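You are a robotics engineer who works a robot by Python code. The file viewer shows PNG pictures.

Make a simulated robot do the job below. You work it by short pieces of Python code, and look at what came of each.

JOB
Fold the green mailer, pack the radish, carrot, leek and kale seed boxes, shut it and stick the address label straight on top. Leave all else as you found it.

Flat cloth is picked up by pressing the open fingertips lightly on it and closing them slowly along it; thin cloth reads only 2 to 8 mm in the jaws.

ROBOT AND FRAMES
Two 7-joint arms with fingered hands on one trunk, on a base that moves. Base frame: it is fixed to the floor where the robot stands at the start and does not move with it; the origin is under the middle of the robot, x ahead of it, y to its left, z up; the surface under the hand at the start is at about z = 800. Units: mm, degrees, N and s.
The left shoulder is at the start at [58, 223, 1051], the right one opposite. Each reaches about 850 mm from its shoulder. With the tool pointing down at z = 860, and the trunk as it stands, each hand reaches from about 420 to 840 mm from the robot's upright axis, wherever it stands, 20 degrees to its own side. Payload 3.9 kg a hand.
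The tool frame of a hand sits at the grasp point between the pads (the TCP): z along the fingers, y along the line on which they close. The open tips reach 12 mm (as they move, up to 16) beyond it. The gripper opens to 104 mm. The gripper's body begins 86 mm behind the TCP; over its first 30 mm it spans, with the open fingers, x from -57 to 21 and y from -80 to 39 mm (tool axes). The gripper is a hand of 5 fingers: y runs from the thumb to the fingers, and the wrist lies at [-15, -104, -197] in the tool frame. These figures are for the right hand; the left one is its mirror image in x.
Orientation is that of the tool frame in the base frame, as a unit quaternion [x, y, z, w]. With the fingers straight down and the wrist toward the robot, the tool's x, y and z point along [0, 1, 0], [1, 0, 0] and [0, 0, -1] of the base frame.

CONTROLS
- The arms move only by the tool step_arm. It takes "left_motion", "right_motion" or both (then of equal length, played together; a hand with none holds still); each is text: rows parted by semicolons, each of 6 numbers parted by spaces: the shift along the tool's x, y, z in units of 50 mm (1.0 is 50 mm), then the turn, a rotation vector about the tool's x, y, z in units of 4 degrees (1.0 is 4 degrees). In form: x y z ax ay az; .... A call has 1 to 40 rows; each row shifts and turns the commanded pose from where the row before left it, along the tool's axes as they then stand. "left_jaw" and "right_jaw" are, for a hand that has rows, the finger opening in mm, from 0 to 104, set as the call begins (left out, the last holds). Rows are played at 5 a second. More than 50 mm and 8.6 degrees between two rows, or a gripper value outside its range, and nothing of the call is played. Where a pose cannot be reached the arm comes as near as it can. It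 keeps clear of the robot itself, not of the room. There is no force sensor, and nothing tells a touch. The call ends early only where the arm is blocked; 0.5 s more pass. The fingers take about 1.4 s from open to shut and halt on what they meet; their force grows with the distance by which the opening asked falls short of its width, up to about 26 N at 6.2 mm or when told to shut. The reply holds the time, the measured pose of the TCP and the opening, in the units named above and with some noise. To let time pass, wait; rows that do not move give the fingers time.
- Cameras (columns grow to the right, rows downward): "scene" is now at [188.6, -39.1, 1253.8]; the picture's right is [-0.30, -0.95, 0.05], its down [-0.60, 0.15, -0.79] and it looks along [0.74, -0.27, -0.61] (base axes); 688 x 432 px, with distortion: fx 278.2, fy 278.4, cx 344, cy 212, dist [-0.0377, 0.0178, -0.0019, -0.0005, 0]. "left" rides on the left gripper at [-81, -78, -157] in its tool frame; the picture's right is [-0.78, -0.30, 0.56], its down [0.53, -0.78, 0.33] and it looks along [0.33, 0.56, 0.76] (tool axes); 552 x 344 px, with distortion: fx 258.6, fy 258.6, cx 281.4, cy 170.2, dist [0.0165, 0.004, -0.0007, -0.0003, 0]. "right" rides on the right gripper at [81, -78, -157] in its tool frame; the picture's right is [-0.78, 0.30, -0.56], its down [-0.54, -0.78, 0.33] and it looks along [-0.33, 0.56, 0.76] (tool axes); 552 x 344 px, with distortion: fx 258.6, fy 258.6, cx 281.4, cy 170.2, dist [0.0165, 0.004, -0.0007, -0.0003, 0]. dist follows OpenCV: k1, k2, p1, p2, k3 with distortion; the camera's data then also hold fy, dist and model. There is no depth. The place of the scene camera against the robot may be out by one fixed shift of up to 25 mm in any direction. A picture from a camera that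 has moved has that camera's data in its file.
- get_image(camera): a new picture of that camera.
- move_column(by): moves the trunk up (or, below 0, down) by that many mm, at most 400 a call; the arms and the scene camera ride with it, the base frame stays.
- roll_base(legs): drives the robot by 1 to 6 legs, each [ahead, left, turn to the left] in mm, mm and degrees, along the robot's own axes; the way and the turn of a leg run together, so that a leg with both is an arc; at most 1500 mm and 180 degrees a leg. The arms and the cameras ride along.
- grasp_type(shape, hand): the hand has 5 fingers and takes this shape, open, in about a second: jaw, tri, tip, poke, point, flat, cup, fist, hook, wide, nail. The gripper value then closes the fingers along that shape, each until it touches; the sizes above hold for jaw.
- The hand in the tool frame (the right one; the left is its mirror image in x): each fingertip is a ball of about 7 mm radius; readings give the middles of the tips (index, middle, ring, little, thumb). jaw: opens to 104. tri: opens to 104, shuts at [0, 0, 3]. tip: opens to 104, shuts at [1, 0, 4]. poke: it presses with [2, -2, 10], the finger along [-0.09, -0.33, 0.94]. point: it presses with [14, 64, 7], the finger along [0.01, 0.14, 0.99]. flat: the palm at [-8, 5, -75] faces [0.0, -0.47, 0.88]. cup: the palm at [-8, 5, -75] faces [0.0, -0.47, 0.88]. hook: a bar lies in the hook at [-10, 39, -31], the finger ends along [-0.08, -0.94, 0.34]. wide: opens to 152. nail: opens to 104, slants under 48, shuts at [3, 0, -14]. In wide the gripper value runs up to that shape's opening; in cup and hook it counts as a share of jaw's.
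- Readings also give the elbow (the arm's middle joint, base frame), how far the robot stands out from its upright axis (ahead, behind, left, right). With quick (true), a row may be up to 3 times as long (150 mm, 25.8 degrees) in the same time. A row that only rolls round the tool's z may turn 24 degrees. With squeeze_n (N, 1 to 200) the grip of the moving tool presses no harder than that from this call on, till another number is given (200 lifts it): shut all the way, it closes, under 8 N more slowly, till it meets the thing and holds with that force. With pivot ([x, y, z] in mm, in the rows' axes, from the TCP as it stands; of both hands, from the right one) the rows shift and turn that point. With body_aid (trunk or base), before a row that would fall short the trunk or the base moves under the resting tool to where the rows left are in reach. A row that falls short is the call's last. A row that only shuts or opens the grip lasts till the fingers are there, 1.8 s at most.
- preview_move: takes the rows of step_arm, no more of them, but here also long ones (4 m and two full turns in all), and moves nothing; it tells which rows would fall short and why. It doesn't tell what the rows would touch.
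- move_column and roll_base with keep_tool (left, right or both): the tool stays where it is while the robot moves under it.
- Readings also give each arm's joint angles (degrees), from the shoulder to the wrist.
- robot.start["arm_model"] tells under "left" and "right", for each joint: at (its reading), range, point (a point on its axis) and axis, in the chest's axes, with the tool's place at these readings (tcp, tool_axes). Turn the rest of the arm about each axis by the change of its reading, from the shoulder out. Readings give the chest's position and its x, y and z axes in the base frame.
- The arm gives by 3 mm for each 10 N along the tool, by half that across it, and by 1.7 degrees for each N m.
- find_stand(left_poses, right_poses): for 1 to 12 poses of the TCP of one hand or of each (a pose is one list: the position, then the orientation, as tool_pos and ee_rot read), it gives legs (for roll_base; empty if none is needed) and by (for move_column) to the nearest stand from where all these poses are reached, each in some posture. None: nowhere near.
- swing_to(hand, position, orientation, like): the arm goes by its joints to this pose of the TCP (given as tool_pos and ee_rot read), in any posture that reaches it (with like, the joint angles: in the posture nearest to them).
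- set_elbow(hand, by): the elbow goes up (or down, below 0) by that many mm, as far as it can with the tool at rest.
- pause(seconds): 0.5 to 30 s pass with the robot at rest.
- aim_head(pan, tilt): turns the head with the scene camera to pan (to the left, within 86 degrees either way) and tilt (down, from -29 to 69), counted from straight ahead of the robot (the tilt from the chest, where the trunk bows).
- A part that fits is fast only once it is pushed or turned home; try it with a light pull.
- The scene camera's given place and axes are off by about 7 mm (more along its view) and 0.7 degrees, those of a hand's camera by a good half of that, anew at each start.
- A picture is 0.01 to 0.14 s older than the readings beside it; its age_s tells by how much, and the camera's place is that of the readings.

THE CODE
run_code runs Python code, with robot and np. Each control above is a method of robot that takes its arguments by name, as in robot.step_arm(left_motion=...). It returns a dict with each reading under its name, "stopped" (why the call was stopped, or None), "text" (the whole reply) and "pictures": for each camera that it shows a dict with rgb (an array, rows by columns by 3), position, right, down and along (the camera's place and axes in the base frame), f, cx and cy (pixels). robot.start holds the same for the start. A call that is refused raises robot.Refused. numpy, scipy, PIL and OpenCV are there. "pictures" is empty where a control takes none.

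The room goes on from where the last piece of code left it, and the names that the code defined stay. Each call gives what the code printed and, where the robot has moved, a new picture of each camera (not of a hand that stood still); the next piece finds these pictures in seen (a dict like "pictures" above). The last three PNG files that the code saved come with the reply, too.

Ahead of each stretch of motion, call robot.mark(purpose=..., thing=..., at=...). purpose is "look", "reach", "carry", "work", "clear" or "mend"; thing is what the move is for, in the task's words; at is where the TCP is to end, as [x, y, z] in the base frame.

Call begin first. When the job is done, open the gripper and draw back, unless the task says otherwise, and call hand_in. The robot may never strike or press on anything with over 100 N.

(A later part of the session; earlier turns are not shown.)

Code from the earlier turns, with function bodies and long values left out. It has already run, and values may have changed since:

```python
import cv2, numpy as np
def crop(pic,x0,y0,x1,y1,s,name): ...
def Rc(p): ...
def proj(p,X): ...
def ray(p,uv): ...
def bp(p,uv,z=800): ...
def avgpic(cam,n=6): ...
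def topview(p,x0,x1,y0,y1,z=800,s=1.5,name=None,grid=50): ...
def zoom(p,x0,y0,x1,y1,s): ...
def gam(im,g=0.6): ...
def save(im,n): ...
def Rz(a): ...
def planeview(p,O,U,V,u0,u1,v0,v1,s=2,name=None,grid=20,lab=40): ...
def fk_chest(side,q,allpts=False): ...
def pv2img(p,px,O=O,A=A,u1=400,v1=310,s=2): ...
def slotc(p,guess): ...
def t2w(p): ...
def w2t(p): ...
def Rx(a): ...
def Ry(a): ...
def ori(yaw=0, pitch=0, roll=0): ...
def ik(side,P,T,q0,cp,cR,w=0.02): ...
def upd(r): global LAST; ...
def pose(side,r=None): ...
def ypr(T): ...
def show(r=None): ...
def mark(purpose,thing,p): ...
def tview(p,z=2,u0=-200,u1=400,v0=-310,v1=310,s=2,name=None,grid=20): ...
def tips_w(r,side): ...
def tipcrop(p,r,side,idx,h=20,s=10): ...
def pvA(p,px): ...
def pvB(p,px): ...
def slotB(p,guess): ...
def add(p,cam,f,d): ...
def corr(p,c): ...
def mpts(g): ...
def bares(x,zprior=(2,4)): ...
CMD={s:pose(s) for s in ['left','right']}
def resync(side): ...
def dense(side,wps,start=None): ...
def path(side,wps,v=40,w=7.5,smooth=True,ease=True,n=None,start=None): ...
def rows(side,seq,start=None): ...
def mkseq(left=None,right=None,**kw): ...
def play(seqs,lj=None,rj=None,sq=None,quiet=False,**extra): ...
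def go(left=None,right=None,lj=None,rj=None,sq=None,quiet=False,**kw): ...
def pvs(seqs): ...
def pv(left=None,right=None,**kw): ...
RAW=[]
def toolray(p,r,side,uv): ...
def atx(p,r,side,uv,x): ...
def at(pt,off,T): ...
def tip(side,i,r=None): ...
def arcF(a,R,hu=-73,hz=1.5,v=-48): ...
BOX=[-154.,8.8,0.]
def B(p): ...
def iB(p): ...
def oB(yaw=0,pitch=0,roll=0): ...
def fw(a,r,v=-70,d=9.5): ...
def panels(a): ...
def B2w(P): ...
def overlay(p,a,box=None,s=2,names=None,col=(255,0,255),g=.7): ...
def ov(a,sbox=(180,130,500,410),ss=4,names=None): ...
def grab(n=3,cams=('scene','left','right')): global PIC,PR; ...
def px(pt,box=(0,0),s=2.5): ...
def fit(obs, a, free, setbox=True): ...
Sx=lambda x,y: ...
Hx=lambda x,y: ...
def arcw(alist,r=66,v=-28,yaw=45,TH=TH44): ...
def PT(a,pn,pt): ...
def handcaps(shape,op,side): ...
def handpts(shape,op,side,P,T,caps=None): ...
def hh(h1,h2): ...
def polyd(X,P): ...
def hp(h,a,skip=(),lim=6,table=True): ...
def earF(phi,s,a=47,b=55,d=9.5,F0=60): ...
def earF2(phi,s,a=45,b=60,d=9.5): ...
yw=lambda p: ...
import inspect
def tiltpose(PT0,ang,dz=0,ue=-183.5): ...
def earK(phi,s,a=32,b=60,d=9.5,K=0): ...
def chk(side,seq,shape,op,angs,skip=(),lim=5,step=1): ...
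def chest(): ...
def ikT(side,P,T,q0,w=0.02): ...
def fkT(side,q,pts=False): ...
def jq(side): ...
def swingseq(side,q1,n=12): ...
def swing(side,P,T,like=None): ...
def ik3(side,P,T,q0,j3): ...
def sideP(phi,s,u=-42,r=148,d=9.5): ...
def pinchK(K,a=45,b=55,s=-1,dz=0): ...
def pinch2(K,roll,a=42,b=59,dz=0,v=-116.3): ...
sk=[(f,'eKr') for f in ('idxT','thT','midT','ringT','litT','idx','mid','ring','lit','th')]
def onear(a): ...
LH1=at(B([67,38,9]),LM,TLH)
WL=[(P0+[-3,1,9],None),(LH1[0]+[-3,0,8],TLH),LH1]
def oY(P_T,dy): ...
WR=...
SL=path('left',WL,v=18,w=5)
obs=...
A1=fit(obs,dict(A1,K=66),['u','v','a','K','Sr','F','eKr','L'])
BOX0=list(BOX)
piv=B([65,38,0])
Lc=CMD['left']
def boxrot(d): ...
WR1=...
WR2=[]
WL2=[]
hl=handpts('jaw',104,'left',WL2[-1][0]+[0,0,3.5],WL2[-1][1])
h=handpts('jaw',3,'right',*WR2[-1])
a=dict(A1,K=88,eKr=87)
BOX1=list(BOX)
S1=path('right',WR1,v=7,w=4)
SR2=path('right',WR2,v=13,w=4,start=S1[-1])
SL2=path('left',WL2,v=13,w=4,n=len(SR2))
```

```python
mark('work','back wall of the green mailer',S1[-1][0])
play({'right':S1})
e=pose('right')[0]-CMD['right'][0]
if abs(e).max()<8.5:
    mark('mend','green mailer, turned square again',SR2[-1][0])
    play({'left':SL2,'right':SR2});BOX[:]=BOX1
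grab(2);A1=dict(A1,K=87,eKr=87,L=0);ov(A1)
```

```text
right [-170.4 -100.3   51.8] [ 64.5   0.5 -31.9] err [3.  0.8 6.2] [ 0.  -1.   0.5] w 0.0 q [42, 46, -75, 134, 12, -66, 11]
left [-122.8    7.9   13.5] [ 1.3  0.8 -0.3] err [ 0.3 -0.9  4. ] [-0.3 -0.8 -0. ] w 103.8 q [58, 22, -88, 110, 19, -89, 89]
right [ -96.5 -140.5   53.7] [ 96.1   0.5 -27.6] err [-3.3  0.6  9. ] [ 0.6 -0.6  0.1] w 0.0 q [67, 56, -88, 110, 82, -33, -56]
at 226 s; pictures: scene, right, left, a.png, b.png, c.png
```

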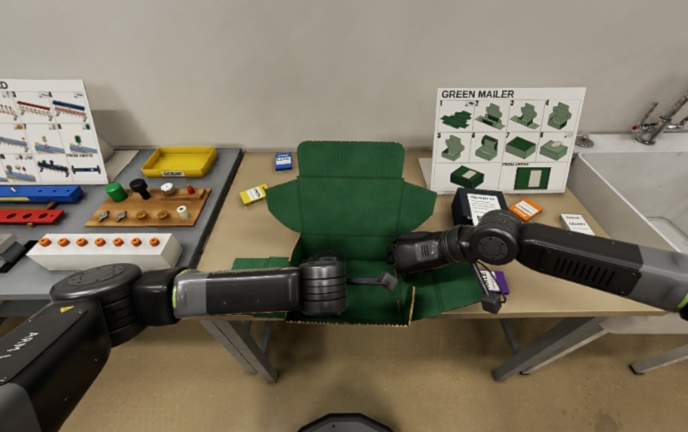

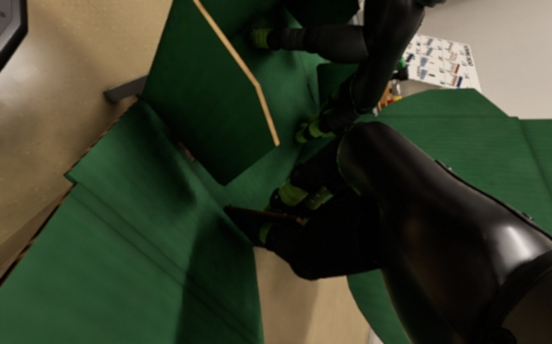

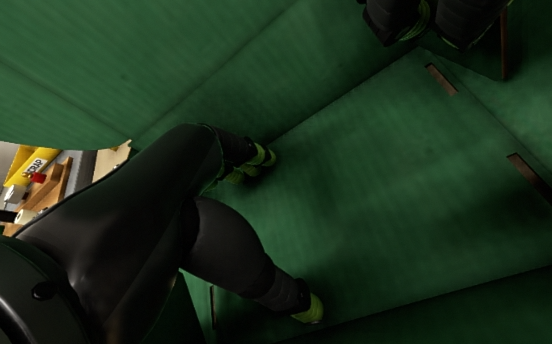

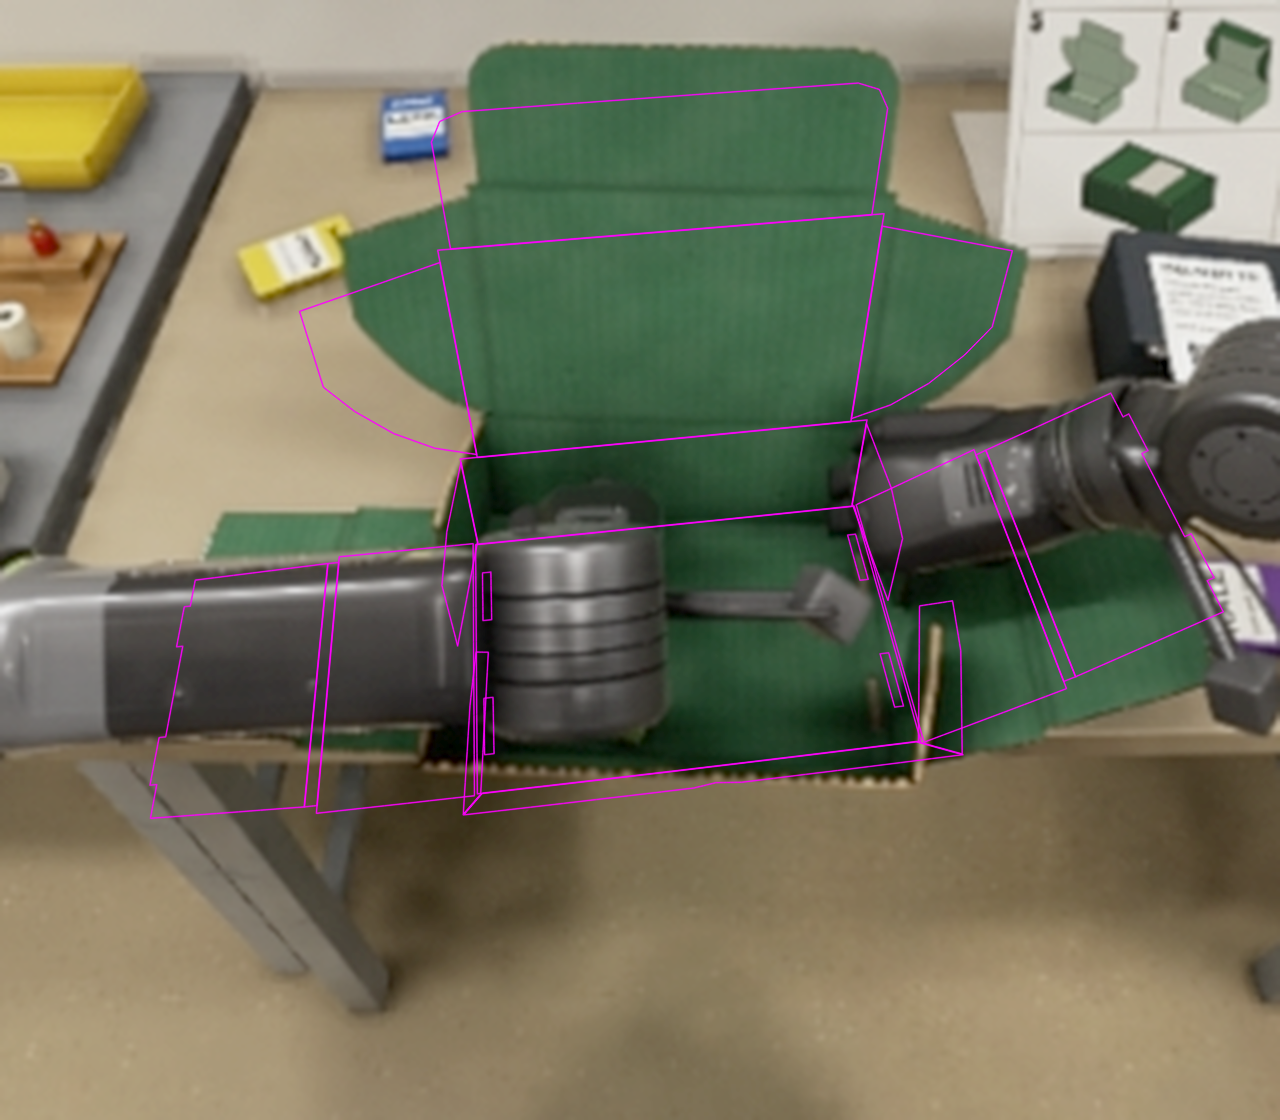

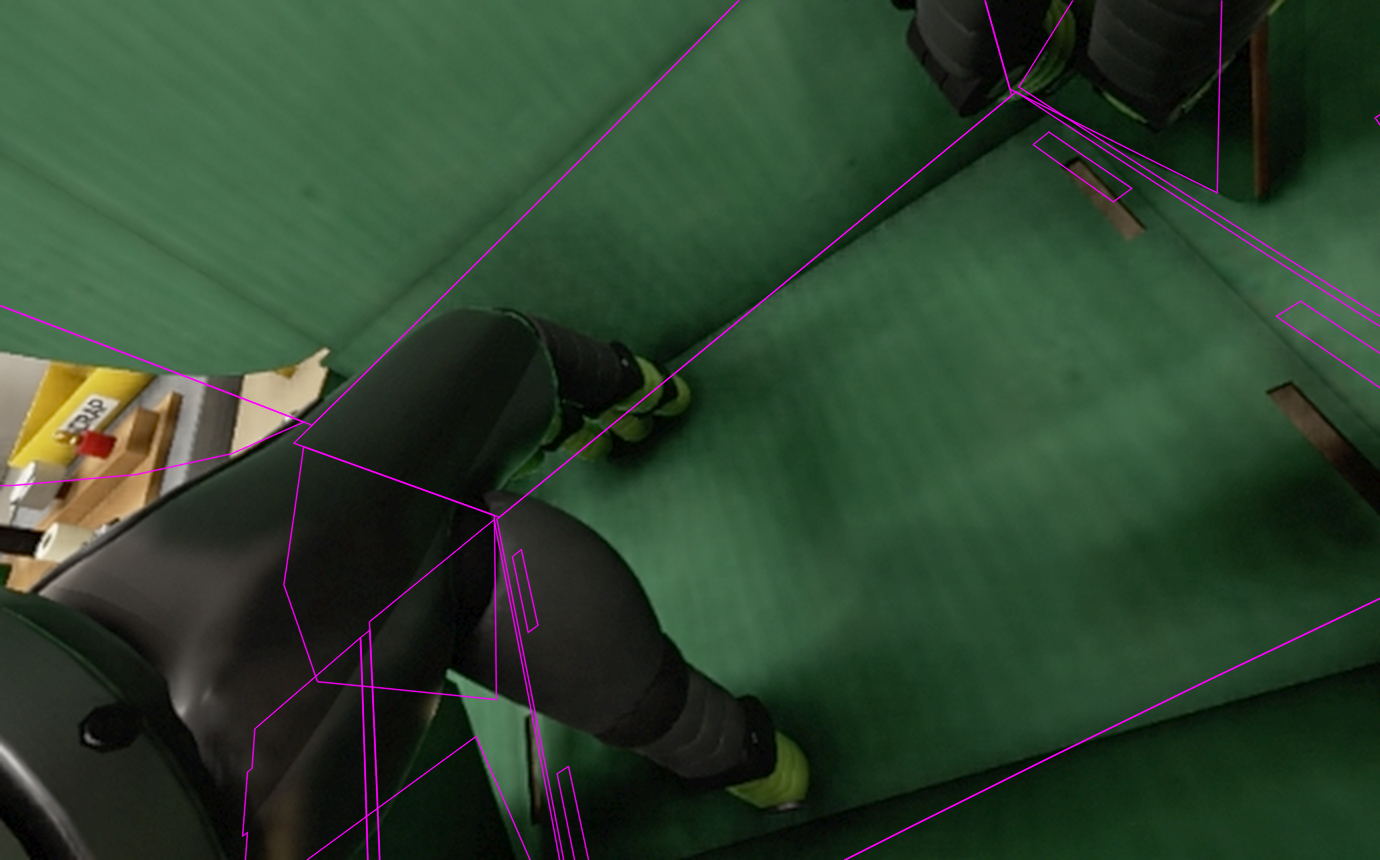

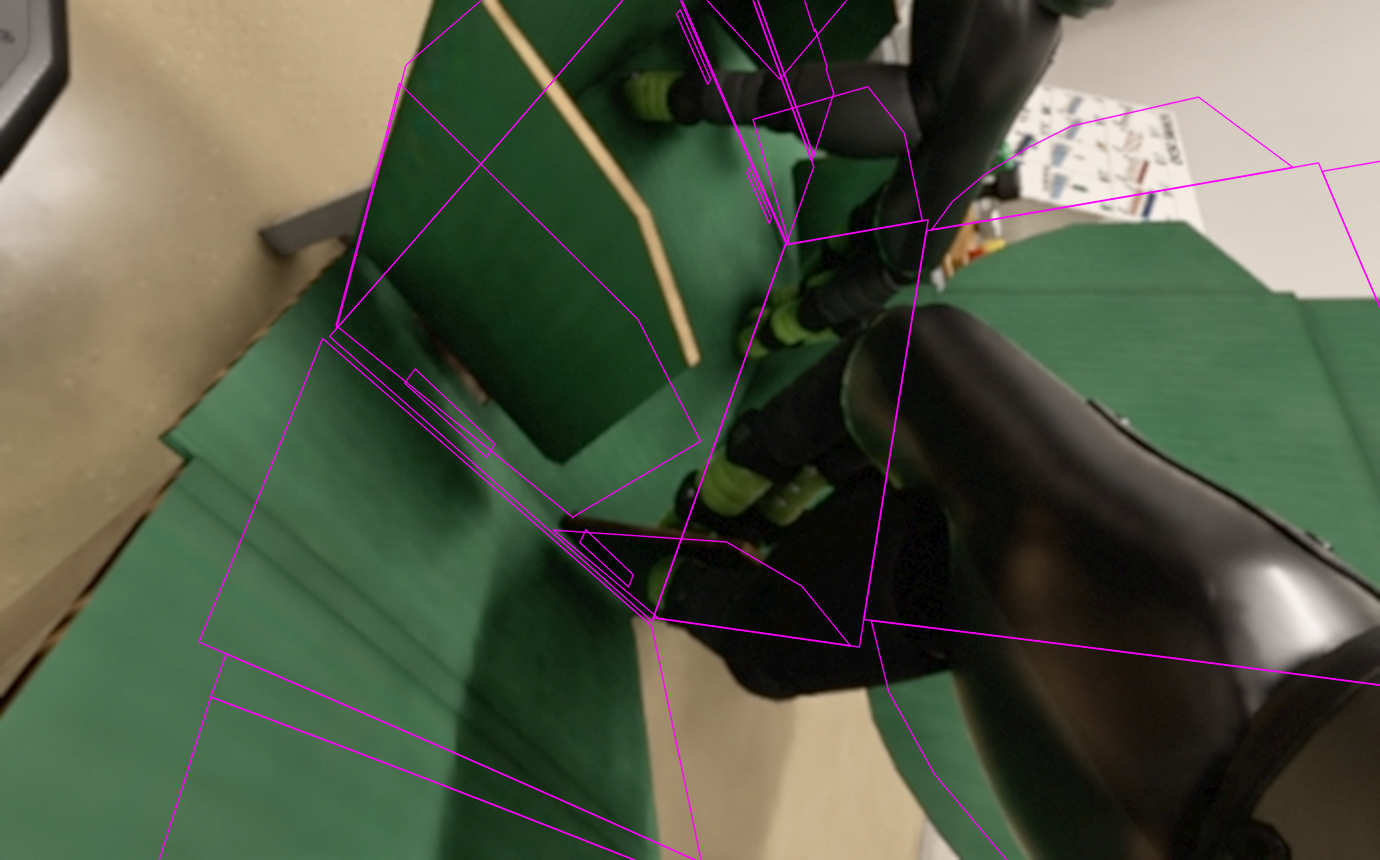

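```python
obs=[('scene','Il',(70.6,285.5),Sx(222,513)),('scene','L',(306.5,107),Sx(467,186)),('scene','L',(306.5,-107),Sx(896,191)),('scene','fr',(276,-178),Sx(1028,253)),('scene','fl',(276,178),Sx(343,240)),('scene','F',(-157,-115.4),Sx(917,782)),('scene','F',(-157,115.4),Sx(421,763)),('scene','Sr',(-77.3,-200.5),Sx(1055,731)),('scene','K',(157,116.5),Sx(484,414)),
('left','base',(40,-111.5),Hx(1106,197)),('left','base',(76.5,-118),Hx(1050,118)),('right','base',(76.5,-118),Hx(635,617)),('right','Sr',(-77.3,-200.5),Hx(163,437)),('left','eKr',(79,-186),Hx(1262,197)),('right','eKr',(79,-186),Hx(563,522))]
BOX[2]=-2
A1=fit(obs,dict(A1,K=80),['u','v','a','K','Sr','F','eKr','L']);ov(A1);print(BOX)
for s in('left','right'):
    for i in (0,1,2,4): print(s,i,iB(tip(s,i)).round(1))
print('pinch on ear',onear(A1))
```

```text
{'u': -118.9, 'v': -18.2, 'a': -2.4, 'K': 80.7, 'Sr': 34.7, 'F': 63.0, 'eKr': 80.9, 'L': -1.3} res [-0.7  0.2 -0.5  0.4 -0.7  0.7 -0.9 -1.1 -1.9 -0.6  0.4 -0.8 -0.8  0.7 -2.9 -0.1 -2.3  0.5 -1.1 -3.7  1.8 -7.9 -1.2  0.1 -0.4 -0.6 -0.9 -3.9 -4.7 -1.5]
[-118.85365269580764, -18.244525422287538, -2.403462739287022]
left 0 [53.5 23.5 11.2]
left 1 [53.5 41.1  9.3]
left 2 [52.1 57.7 14.7]
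left 4 [-64.8  21.4  11.8]
right 0 [  23.3 -119.6   46.6]
right 1 [  38.1 -116.3   56.7]
right 2 [  49.6 -115.2   68.7]
right 4 [  28.8 -131.1   49.9]
pinch on ear [41.2 55.1  4.3]
at 226 s; pictures: a.png, b.png, c.png
```

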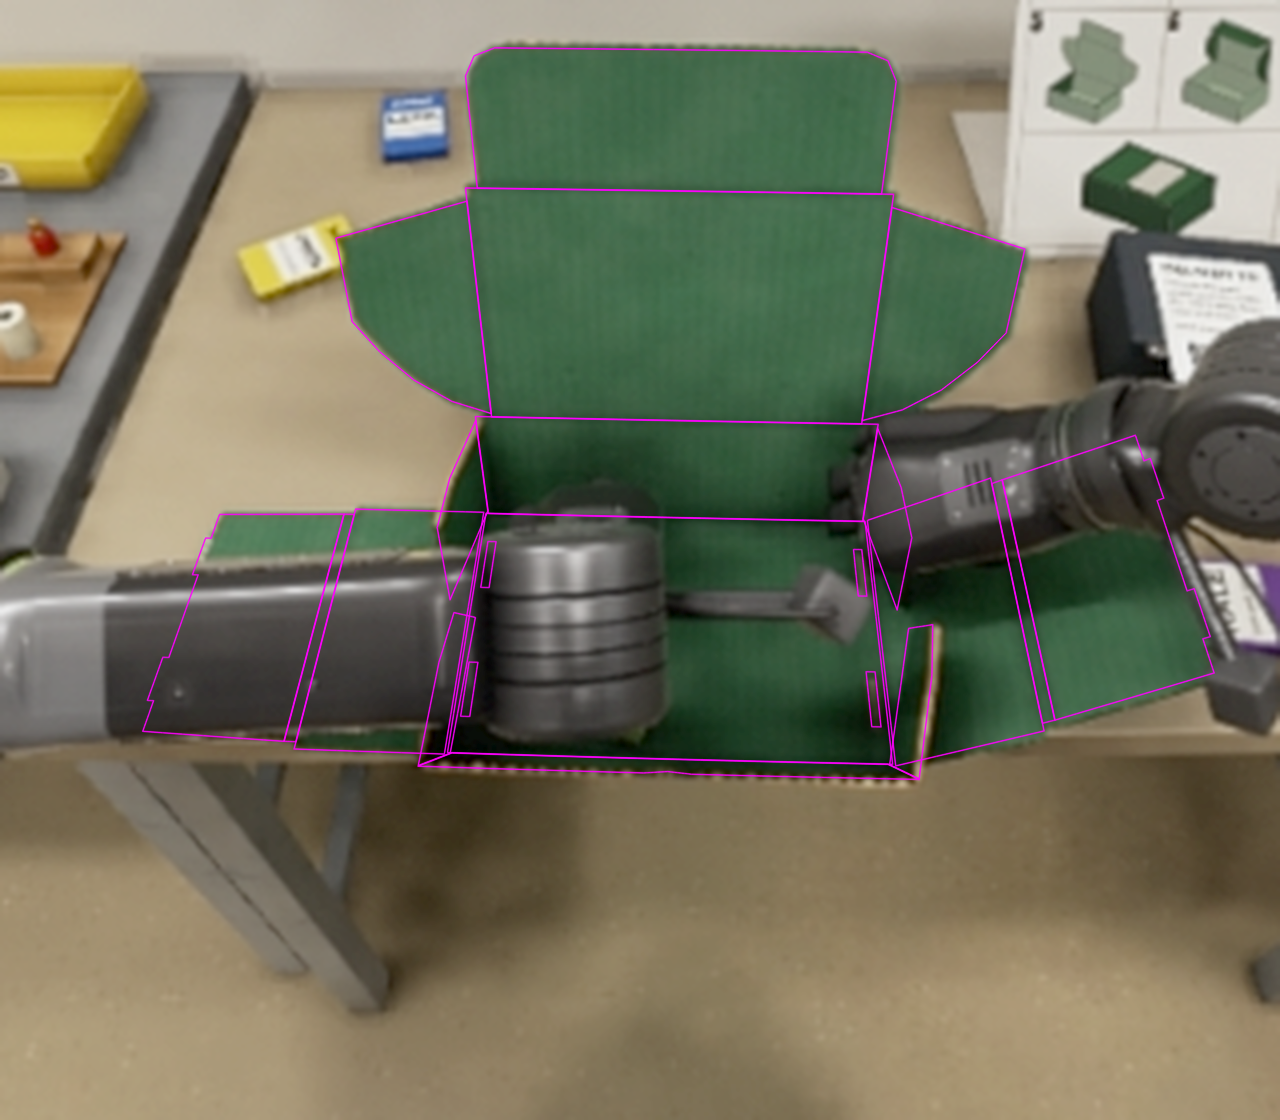

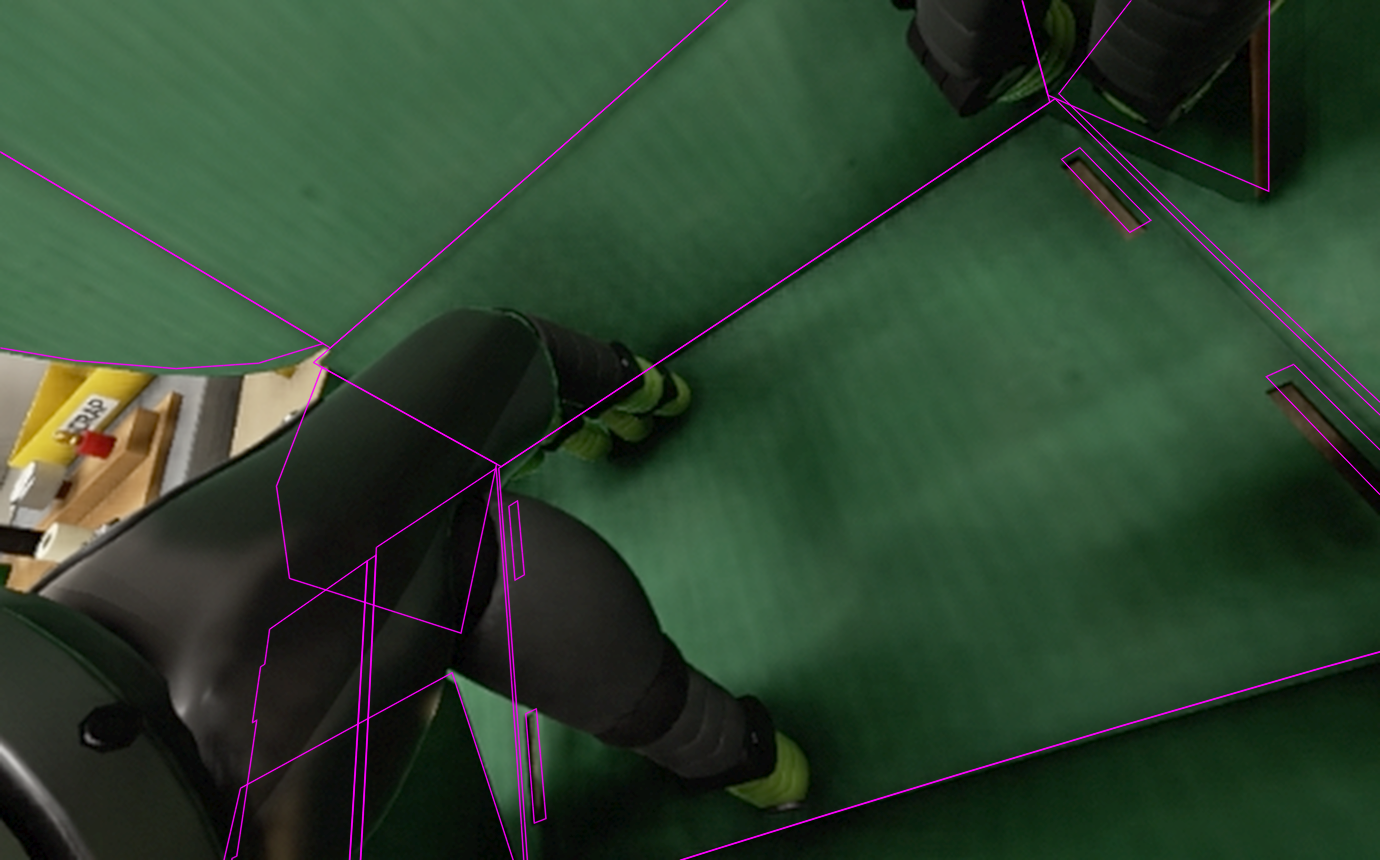

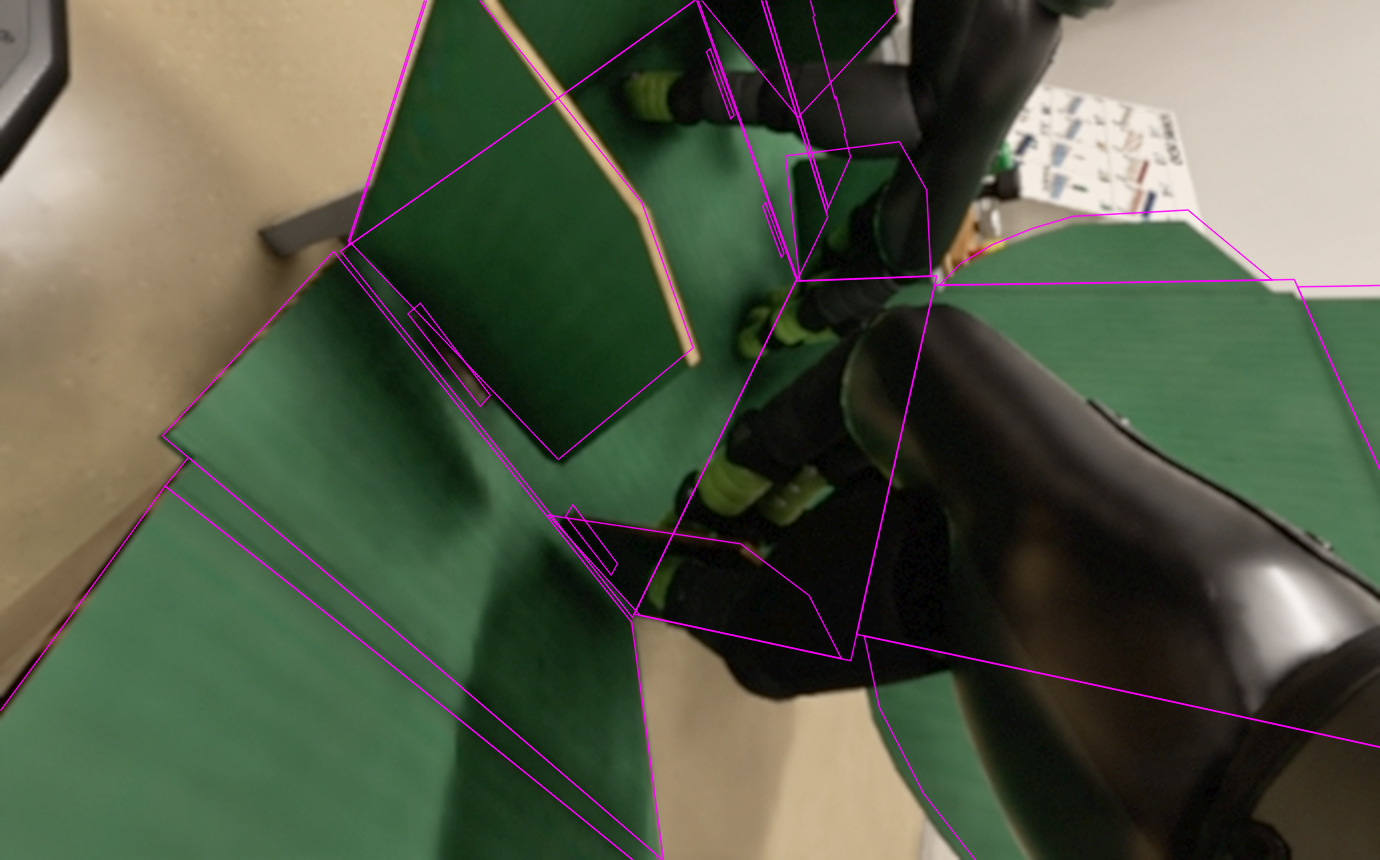

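```python
WR=[oY(pinch2(85,-27,a=41.2,b=55.3,v=-121,dz=-6),4),pinch2(90.5,-27,a=41.2,b=55.3,v=-118.5,dz=-3.5)]
SR=path('right',WR,v=4,w=3)
P0,T0=CMD['left']
WL=[(P0+[0,0,35],T0),(P0+[-12,15,112],oB(-8,0)),(B([-38,85,150]),oB(-45,6)),(B([-38,100,150]),oB(-72,20))]
SL=path('left',WL,v=38,w=7.5);a=dict(A1,K=90,L=0)
chk('left',SL[1:],'jaw',104,a,lim=12);h=handpts('jaw',3,'right',*WR[-1]);print(min(hh(h,handpts('jaw',104,'left',*p))[0] for p in SL))
print(len(SR),len(SL));pvs({'left':[CMD['left']]*3+SL,'right':SR})
```

```text
66
5 14
17 rows: every row is in reach
left fingertips at the last pose, as now bent (base frame): [[497.0, -9.0, 968.0], [514.0, -11.0, 968.0], [531.0, -10.0, 972.0], [546.0, -2.0, 988.0], [507.0, 102.0, 929.0]]
right fingertips at the last pose, as now bent (base frame): [[480.0, -177.0, 835.0], [495.0, -182.0, 844.0], [506.0, -186.0, 856.0], [514.0, -190.0, 871.0], [480.0, -190.0, 838.0]]
at 226 s; pictures: scene
```

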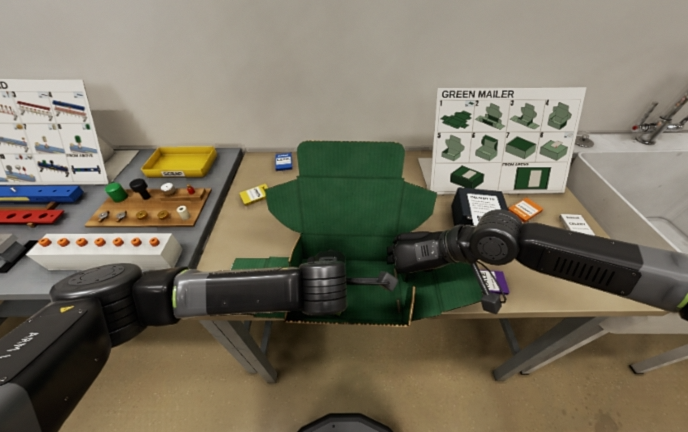

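```python
mark('work','back wall of the green mailer',SR[-1][0])
play({'right':SR})
mark('reach','left ears of the green mailer',SL[-1][0])
play({'left':SL})
upd(robot.grasp_type(shape='flat',hand='left'))
grab(3);A1=dict(A1,K=89,eKr=88,L=0);ov(A1)
P,T=pose('left');print([(T.T@(tip('left',i)-P)).round(1).tolist() for i in range(5)]);show()
```

```text
right [-103.6 -134.1   47.8] [ 88.6   0.5 -27.7] err [0.8 3.3 6.4] [ 0.5 -0.7  1. ] w 0.0 q [63, 55, -86, 114, 62, -34, -35]
left [-152.4   85.   150.5] [-74.3  20.    0. ] err [0.2 1.7 0.5] [-0.  -0.   0.1] w 103.9 q [68, 61, -80, 120, 99, -33, -30]
[[-11.4, 93.4, -20.5], [11.4, 101.8, -15.4], [33.3, 94.9, -22.4], [52.8, 73.2, -33.1], [-48.5, 51.5, -43.9]]
left [-154.1   83.6  150.3] [-74.2  20.    0. ] flat 0.0 q [68, 61, -80, 120, 99, -33, -30] elb [-355.  496.  324.]
right [-104.1 -136.3   46.1] [ 88.    0.3 -27.7] jaw 0.0 q [62, 55, -86, 114, 61, -34, -34] elb [-347. -486.  296.]
at 233 s; pictures: scene, right, left, a.png, b.png, c.png
```

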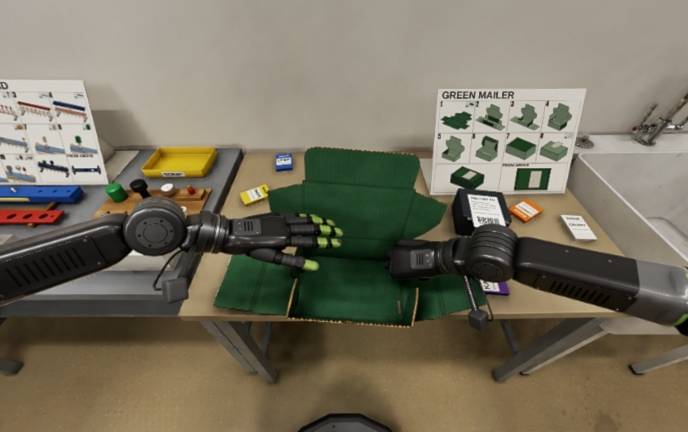

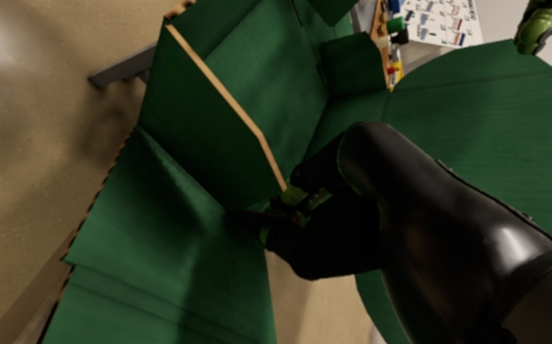

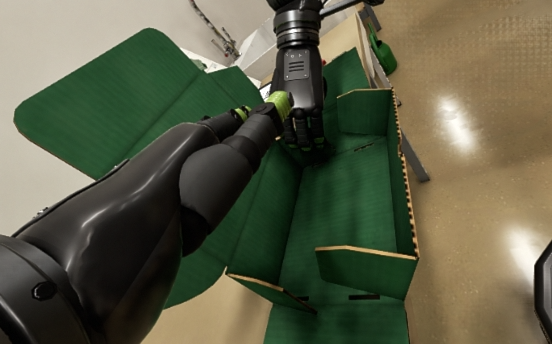

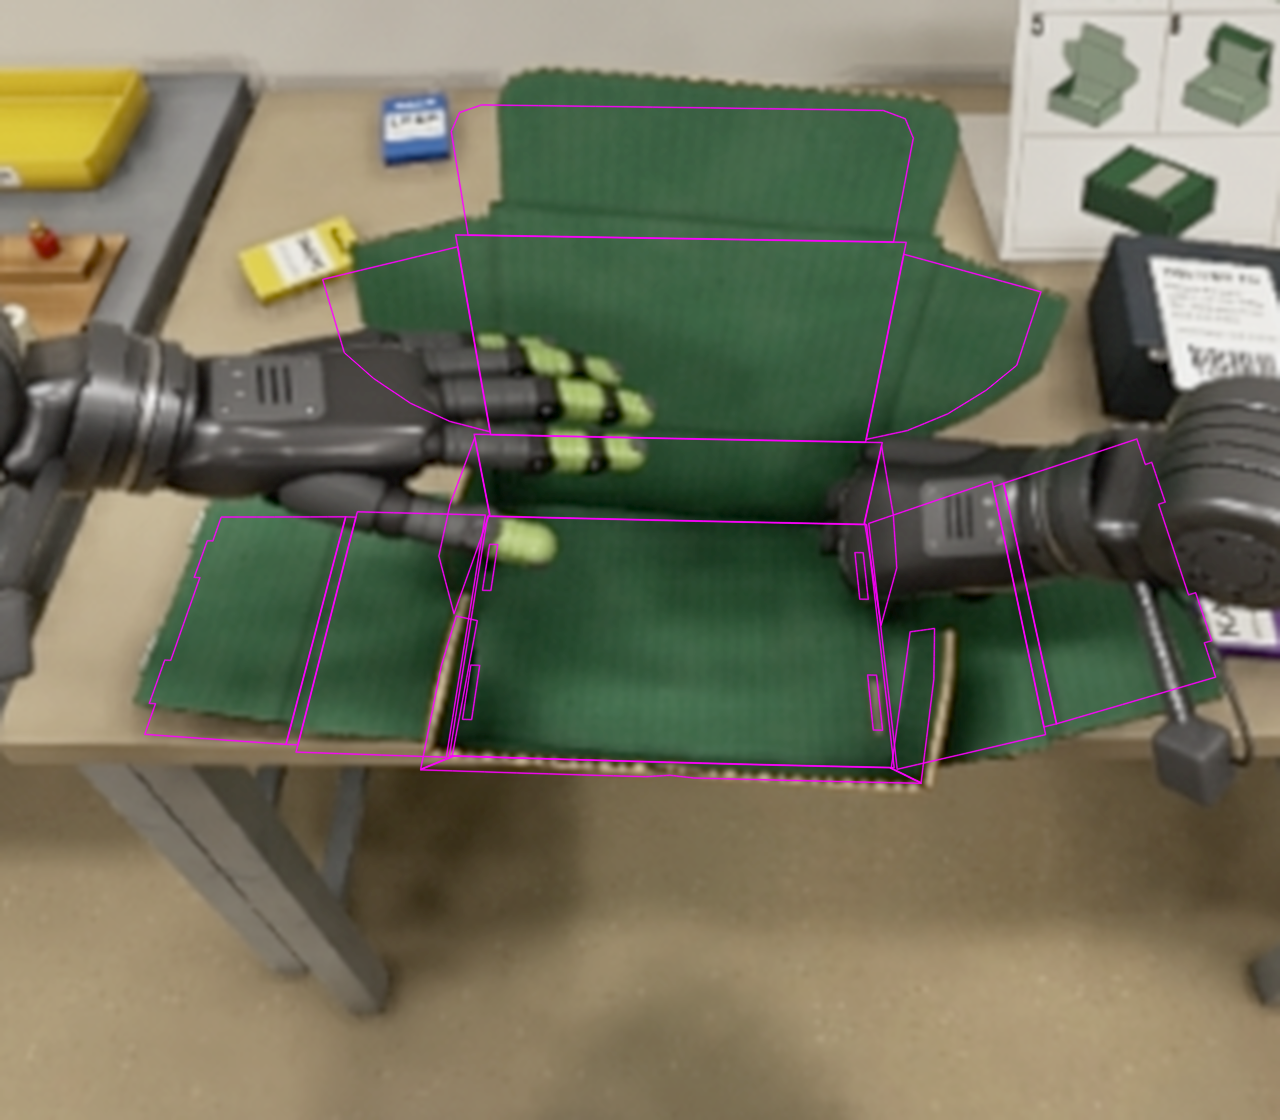

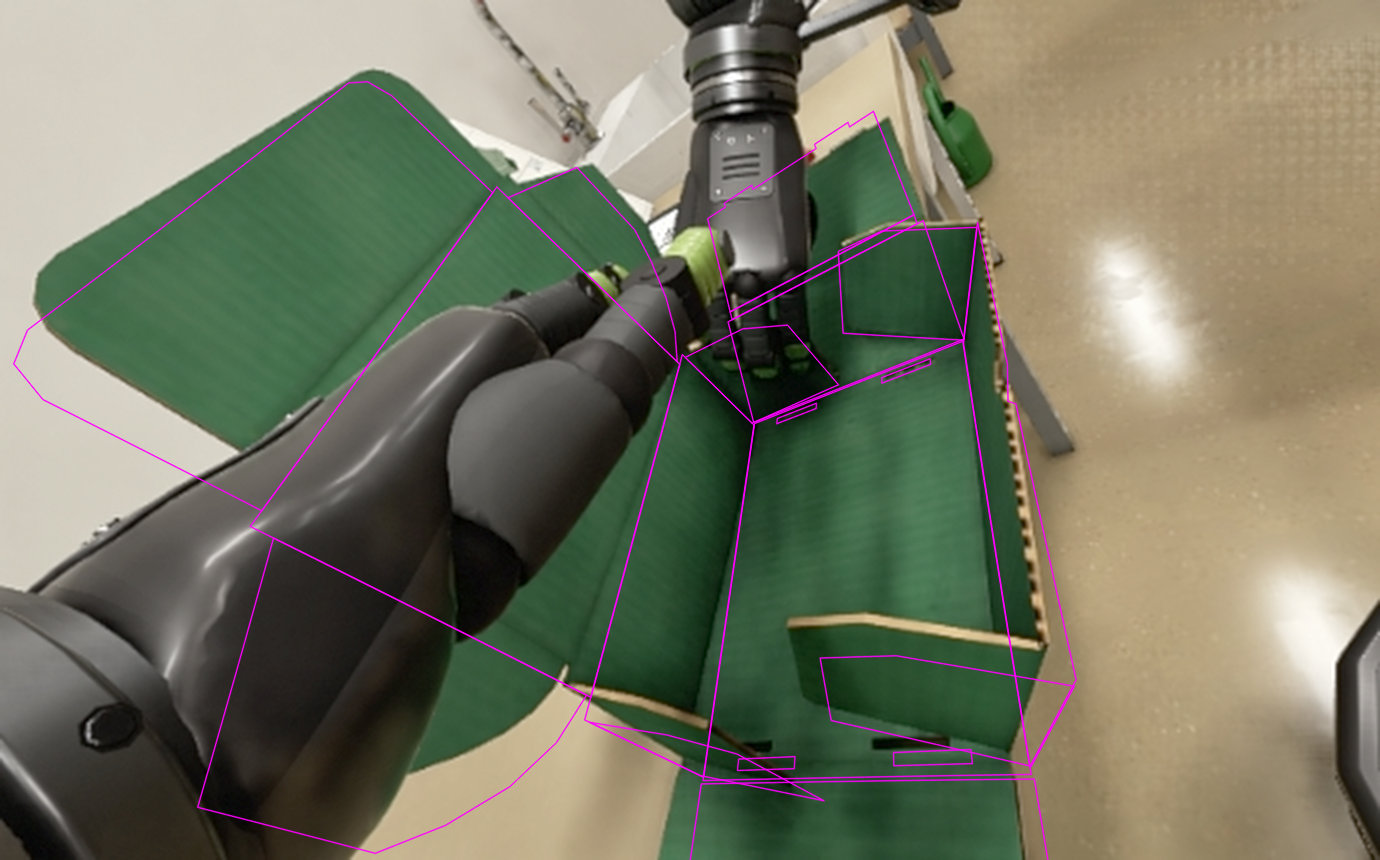

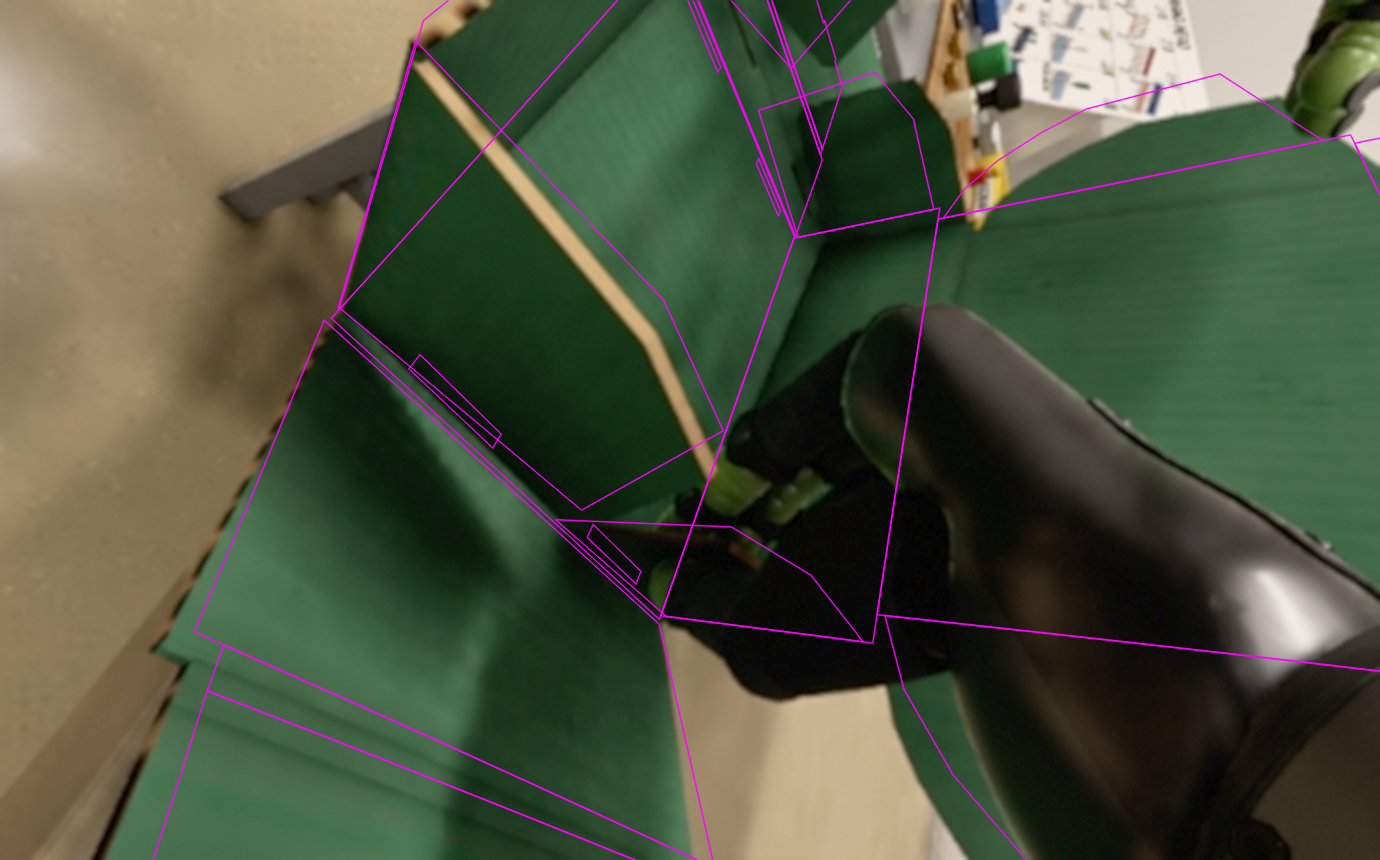

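```python
for p,l in RAW:
    if l.get('stopped'): print(l['text'][:900]);break
def tri(obs):
    M=np.zeros((3,3));b=np.zeros(3);Ls=[]
    for p,uv in obs:
        d=np.array(ray(p,uv),float).ravel();d=d/np.linalg.norm(d);o=np.array(p['position'],float);Q=np.eye(3)-np.outer(d,d);M+=Q;b+=Q@o;Ls.append((Q,o))
    X=np.linalg.solve(M,b);return w2t(X),[round(float(np.linalg.norm(Q@(X-o))),1) for Q,o in Ls]
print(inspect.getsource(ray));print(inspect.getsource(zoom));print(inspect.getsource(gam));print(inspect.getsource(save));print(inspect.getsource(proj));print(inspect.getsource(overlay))
P,T=pose('left')
def sn(x): return np.array([x[0],.883*x[1]+.469*x[2],-.469*x[1]+.883*x[2]])
for n,s,h in (('cmc',(285,497),(480,570)),('meta',(335,497),(530,455)),('mcp',(398,518),(600,385)),('ip',(487,535),(665,290)),('tip',(537,545),(705,250))):
    X,e=tri([(PIC['scene'],Sx(*s)),(PIC['left'],Hx(*h))]);print(n,sn(T.T@(X-P)).round(1),e)
print([sn(T.T@(tip('left',i)-P)).round(1).tolist() for i in range(5)])
```

```text
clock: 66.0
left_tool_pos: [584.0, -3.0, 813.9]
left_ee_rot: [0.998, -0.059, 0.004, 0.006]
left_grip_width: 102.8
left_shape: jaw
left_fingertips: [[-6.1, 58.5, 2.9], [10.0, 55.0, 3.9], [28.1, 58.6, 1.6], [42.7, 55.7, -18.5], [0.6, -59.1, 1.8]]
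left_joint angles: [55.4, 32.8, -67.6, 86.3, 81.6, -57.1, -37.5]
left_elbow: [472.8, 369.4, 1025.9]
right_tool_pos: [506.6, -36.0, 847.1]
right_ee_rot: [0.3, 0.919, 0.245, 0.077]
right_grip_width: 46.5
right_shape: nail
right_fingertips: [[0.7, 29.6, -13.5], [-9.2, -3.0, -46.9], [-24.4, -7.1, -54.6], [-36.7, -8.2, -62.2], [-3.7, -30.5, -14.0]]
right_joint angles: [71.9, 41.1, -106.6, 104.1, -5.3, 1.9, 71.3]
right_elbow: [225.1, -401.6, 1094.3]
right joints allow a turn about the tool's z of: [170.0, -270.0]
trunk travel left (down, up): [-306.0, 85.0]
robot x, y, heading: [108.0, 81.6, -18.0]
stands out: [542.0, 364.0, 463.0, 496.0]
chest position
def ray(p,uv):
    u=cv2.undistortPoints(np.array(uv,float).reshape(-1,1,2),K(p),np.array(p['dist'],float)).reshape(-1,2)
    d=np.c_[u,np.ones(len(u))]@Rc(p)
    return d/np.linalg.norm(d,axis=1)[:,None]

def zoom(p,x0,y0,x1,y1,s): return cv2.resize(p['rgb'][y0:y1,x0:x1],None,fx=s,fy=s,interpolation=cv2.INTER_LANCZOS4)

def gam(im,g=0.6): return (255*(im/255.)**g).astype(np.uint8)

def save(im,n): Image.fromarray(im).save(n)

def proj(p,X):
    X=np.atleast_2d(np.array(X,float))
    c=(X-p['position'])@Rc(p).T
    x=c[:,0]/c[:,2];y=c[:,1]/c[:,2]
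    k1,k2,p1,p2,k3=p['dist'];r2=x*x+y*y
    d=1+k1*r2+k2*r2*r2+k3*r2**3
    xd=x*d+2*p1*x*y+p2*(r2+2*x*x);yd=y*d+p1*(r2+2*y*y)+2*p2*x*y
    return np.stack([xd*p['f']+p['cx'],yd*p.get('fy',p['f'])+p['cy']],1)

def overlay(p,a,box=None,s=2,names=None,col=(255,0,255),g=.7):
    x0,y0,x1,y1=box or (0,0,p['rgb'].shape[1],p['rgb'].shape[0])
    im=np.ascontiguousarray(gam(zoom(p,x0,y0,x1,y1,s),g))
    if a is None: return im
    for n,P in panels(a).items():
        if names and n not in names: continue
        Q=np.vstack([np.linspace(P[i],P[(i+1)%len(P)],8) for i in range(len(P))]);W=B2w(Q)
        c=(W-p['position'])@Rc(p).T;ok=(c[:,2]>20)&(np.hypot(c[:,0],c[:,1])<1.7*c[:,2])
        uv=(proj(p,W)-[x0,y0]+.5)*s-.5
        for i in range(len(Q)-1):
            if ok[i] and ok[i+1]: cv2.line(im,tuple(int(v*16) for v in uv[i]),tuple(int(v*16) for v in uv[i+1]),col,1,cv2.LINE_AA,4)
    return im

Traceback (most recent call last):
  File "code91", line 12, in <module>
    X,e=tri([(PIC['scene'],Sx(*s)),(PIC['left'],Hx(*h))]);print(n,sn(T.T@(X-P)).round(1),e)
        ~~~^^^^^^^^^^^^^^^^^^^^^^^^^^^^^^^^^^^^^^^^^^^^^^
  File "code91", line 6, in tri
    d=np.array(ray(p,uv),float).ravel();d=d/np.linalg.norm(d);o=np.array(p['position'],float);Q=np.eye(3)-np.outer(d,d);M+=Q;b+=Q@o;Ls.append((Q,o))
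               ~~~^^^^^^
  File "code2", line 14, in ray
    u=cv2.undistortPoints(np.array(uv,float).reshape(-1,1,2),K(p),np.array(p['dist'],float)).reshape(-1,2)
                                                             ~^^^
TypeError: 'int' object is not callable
at 233 s; pictures: none, as the robot has not moved
```

```python
def Kmat(p): return np.array([[p['f'],0,p['cx']],[0,p.get('fy',p['f']),p['cy']],[0,0,1.]])
def ray(p,uv):
    u=cv2.undistortPoints(np.array(uv,float).reshape(-1,1,2),Kmat(p),np.array(p['dist'],float)).reshape(-1,2)
    d=np.c_[u,np.ones(len(u))]@Rc(p)
    return d/np.linalg.norm(d,axis=1)[:,None]
K=Kmat
for p,l in RAW:
    if l.get('stopped'): print(l['stopped']);break
P,T=pose('left')
for n,s,h in (('cmc',(285,497),(480,570)),('meta',(335,497),(530,455)),('mcp',(398,518),(600,385)),('ip',(487,535),(665,290)),('tip',(537,545),(705,250))):
    X,e=tri([(PIC['scene'],Sx(*s)),(PIC['left'],Hx(*h))]);print(n,sn(T.T@(X-P)).round(1),e)
print([sn(T.T@(tip('left',i)-P)).round(1).tolist() for i in range(5)])
save(gam(zoom(PIC['scene'],170,190,360,290,7),.55),'a.png');save(gam(zoom(PIC['left'],60,60,330,330,4),.5),'b.png')
```

```text
stopped in row 11 (right hand): the arm was blocked; the commanded pose is now the measured one
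cmc [-10.3 -68.  -66.4] [0.8, 0.8]
meta [-18.1 -48.9 -70.5] [0.2, 0.2]
mcp [-27.5 -26.6 -65.5] [1.1, 1.1]
ip [-41.6   6.1 -64.6] [0.9, 0.9]
tip [-50.4  24.6 -62.6] [0.5, 0.5]
[[-11.4, 72.9, -61.9], [11.4, 82.7, -61.3], [33.3, 73.3, -64.3], [52.8, 49.1, -63.6], [-48.5, 24.9, -62.9]]
at 233 s; pictures: a.png, b.png
```

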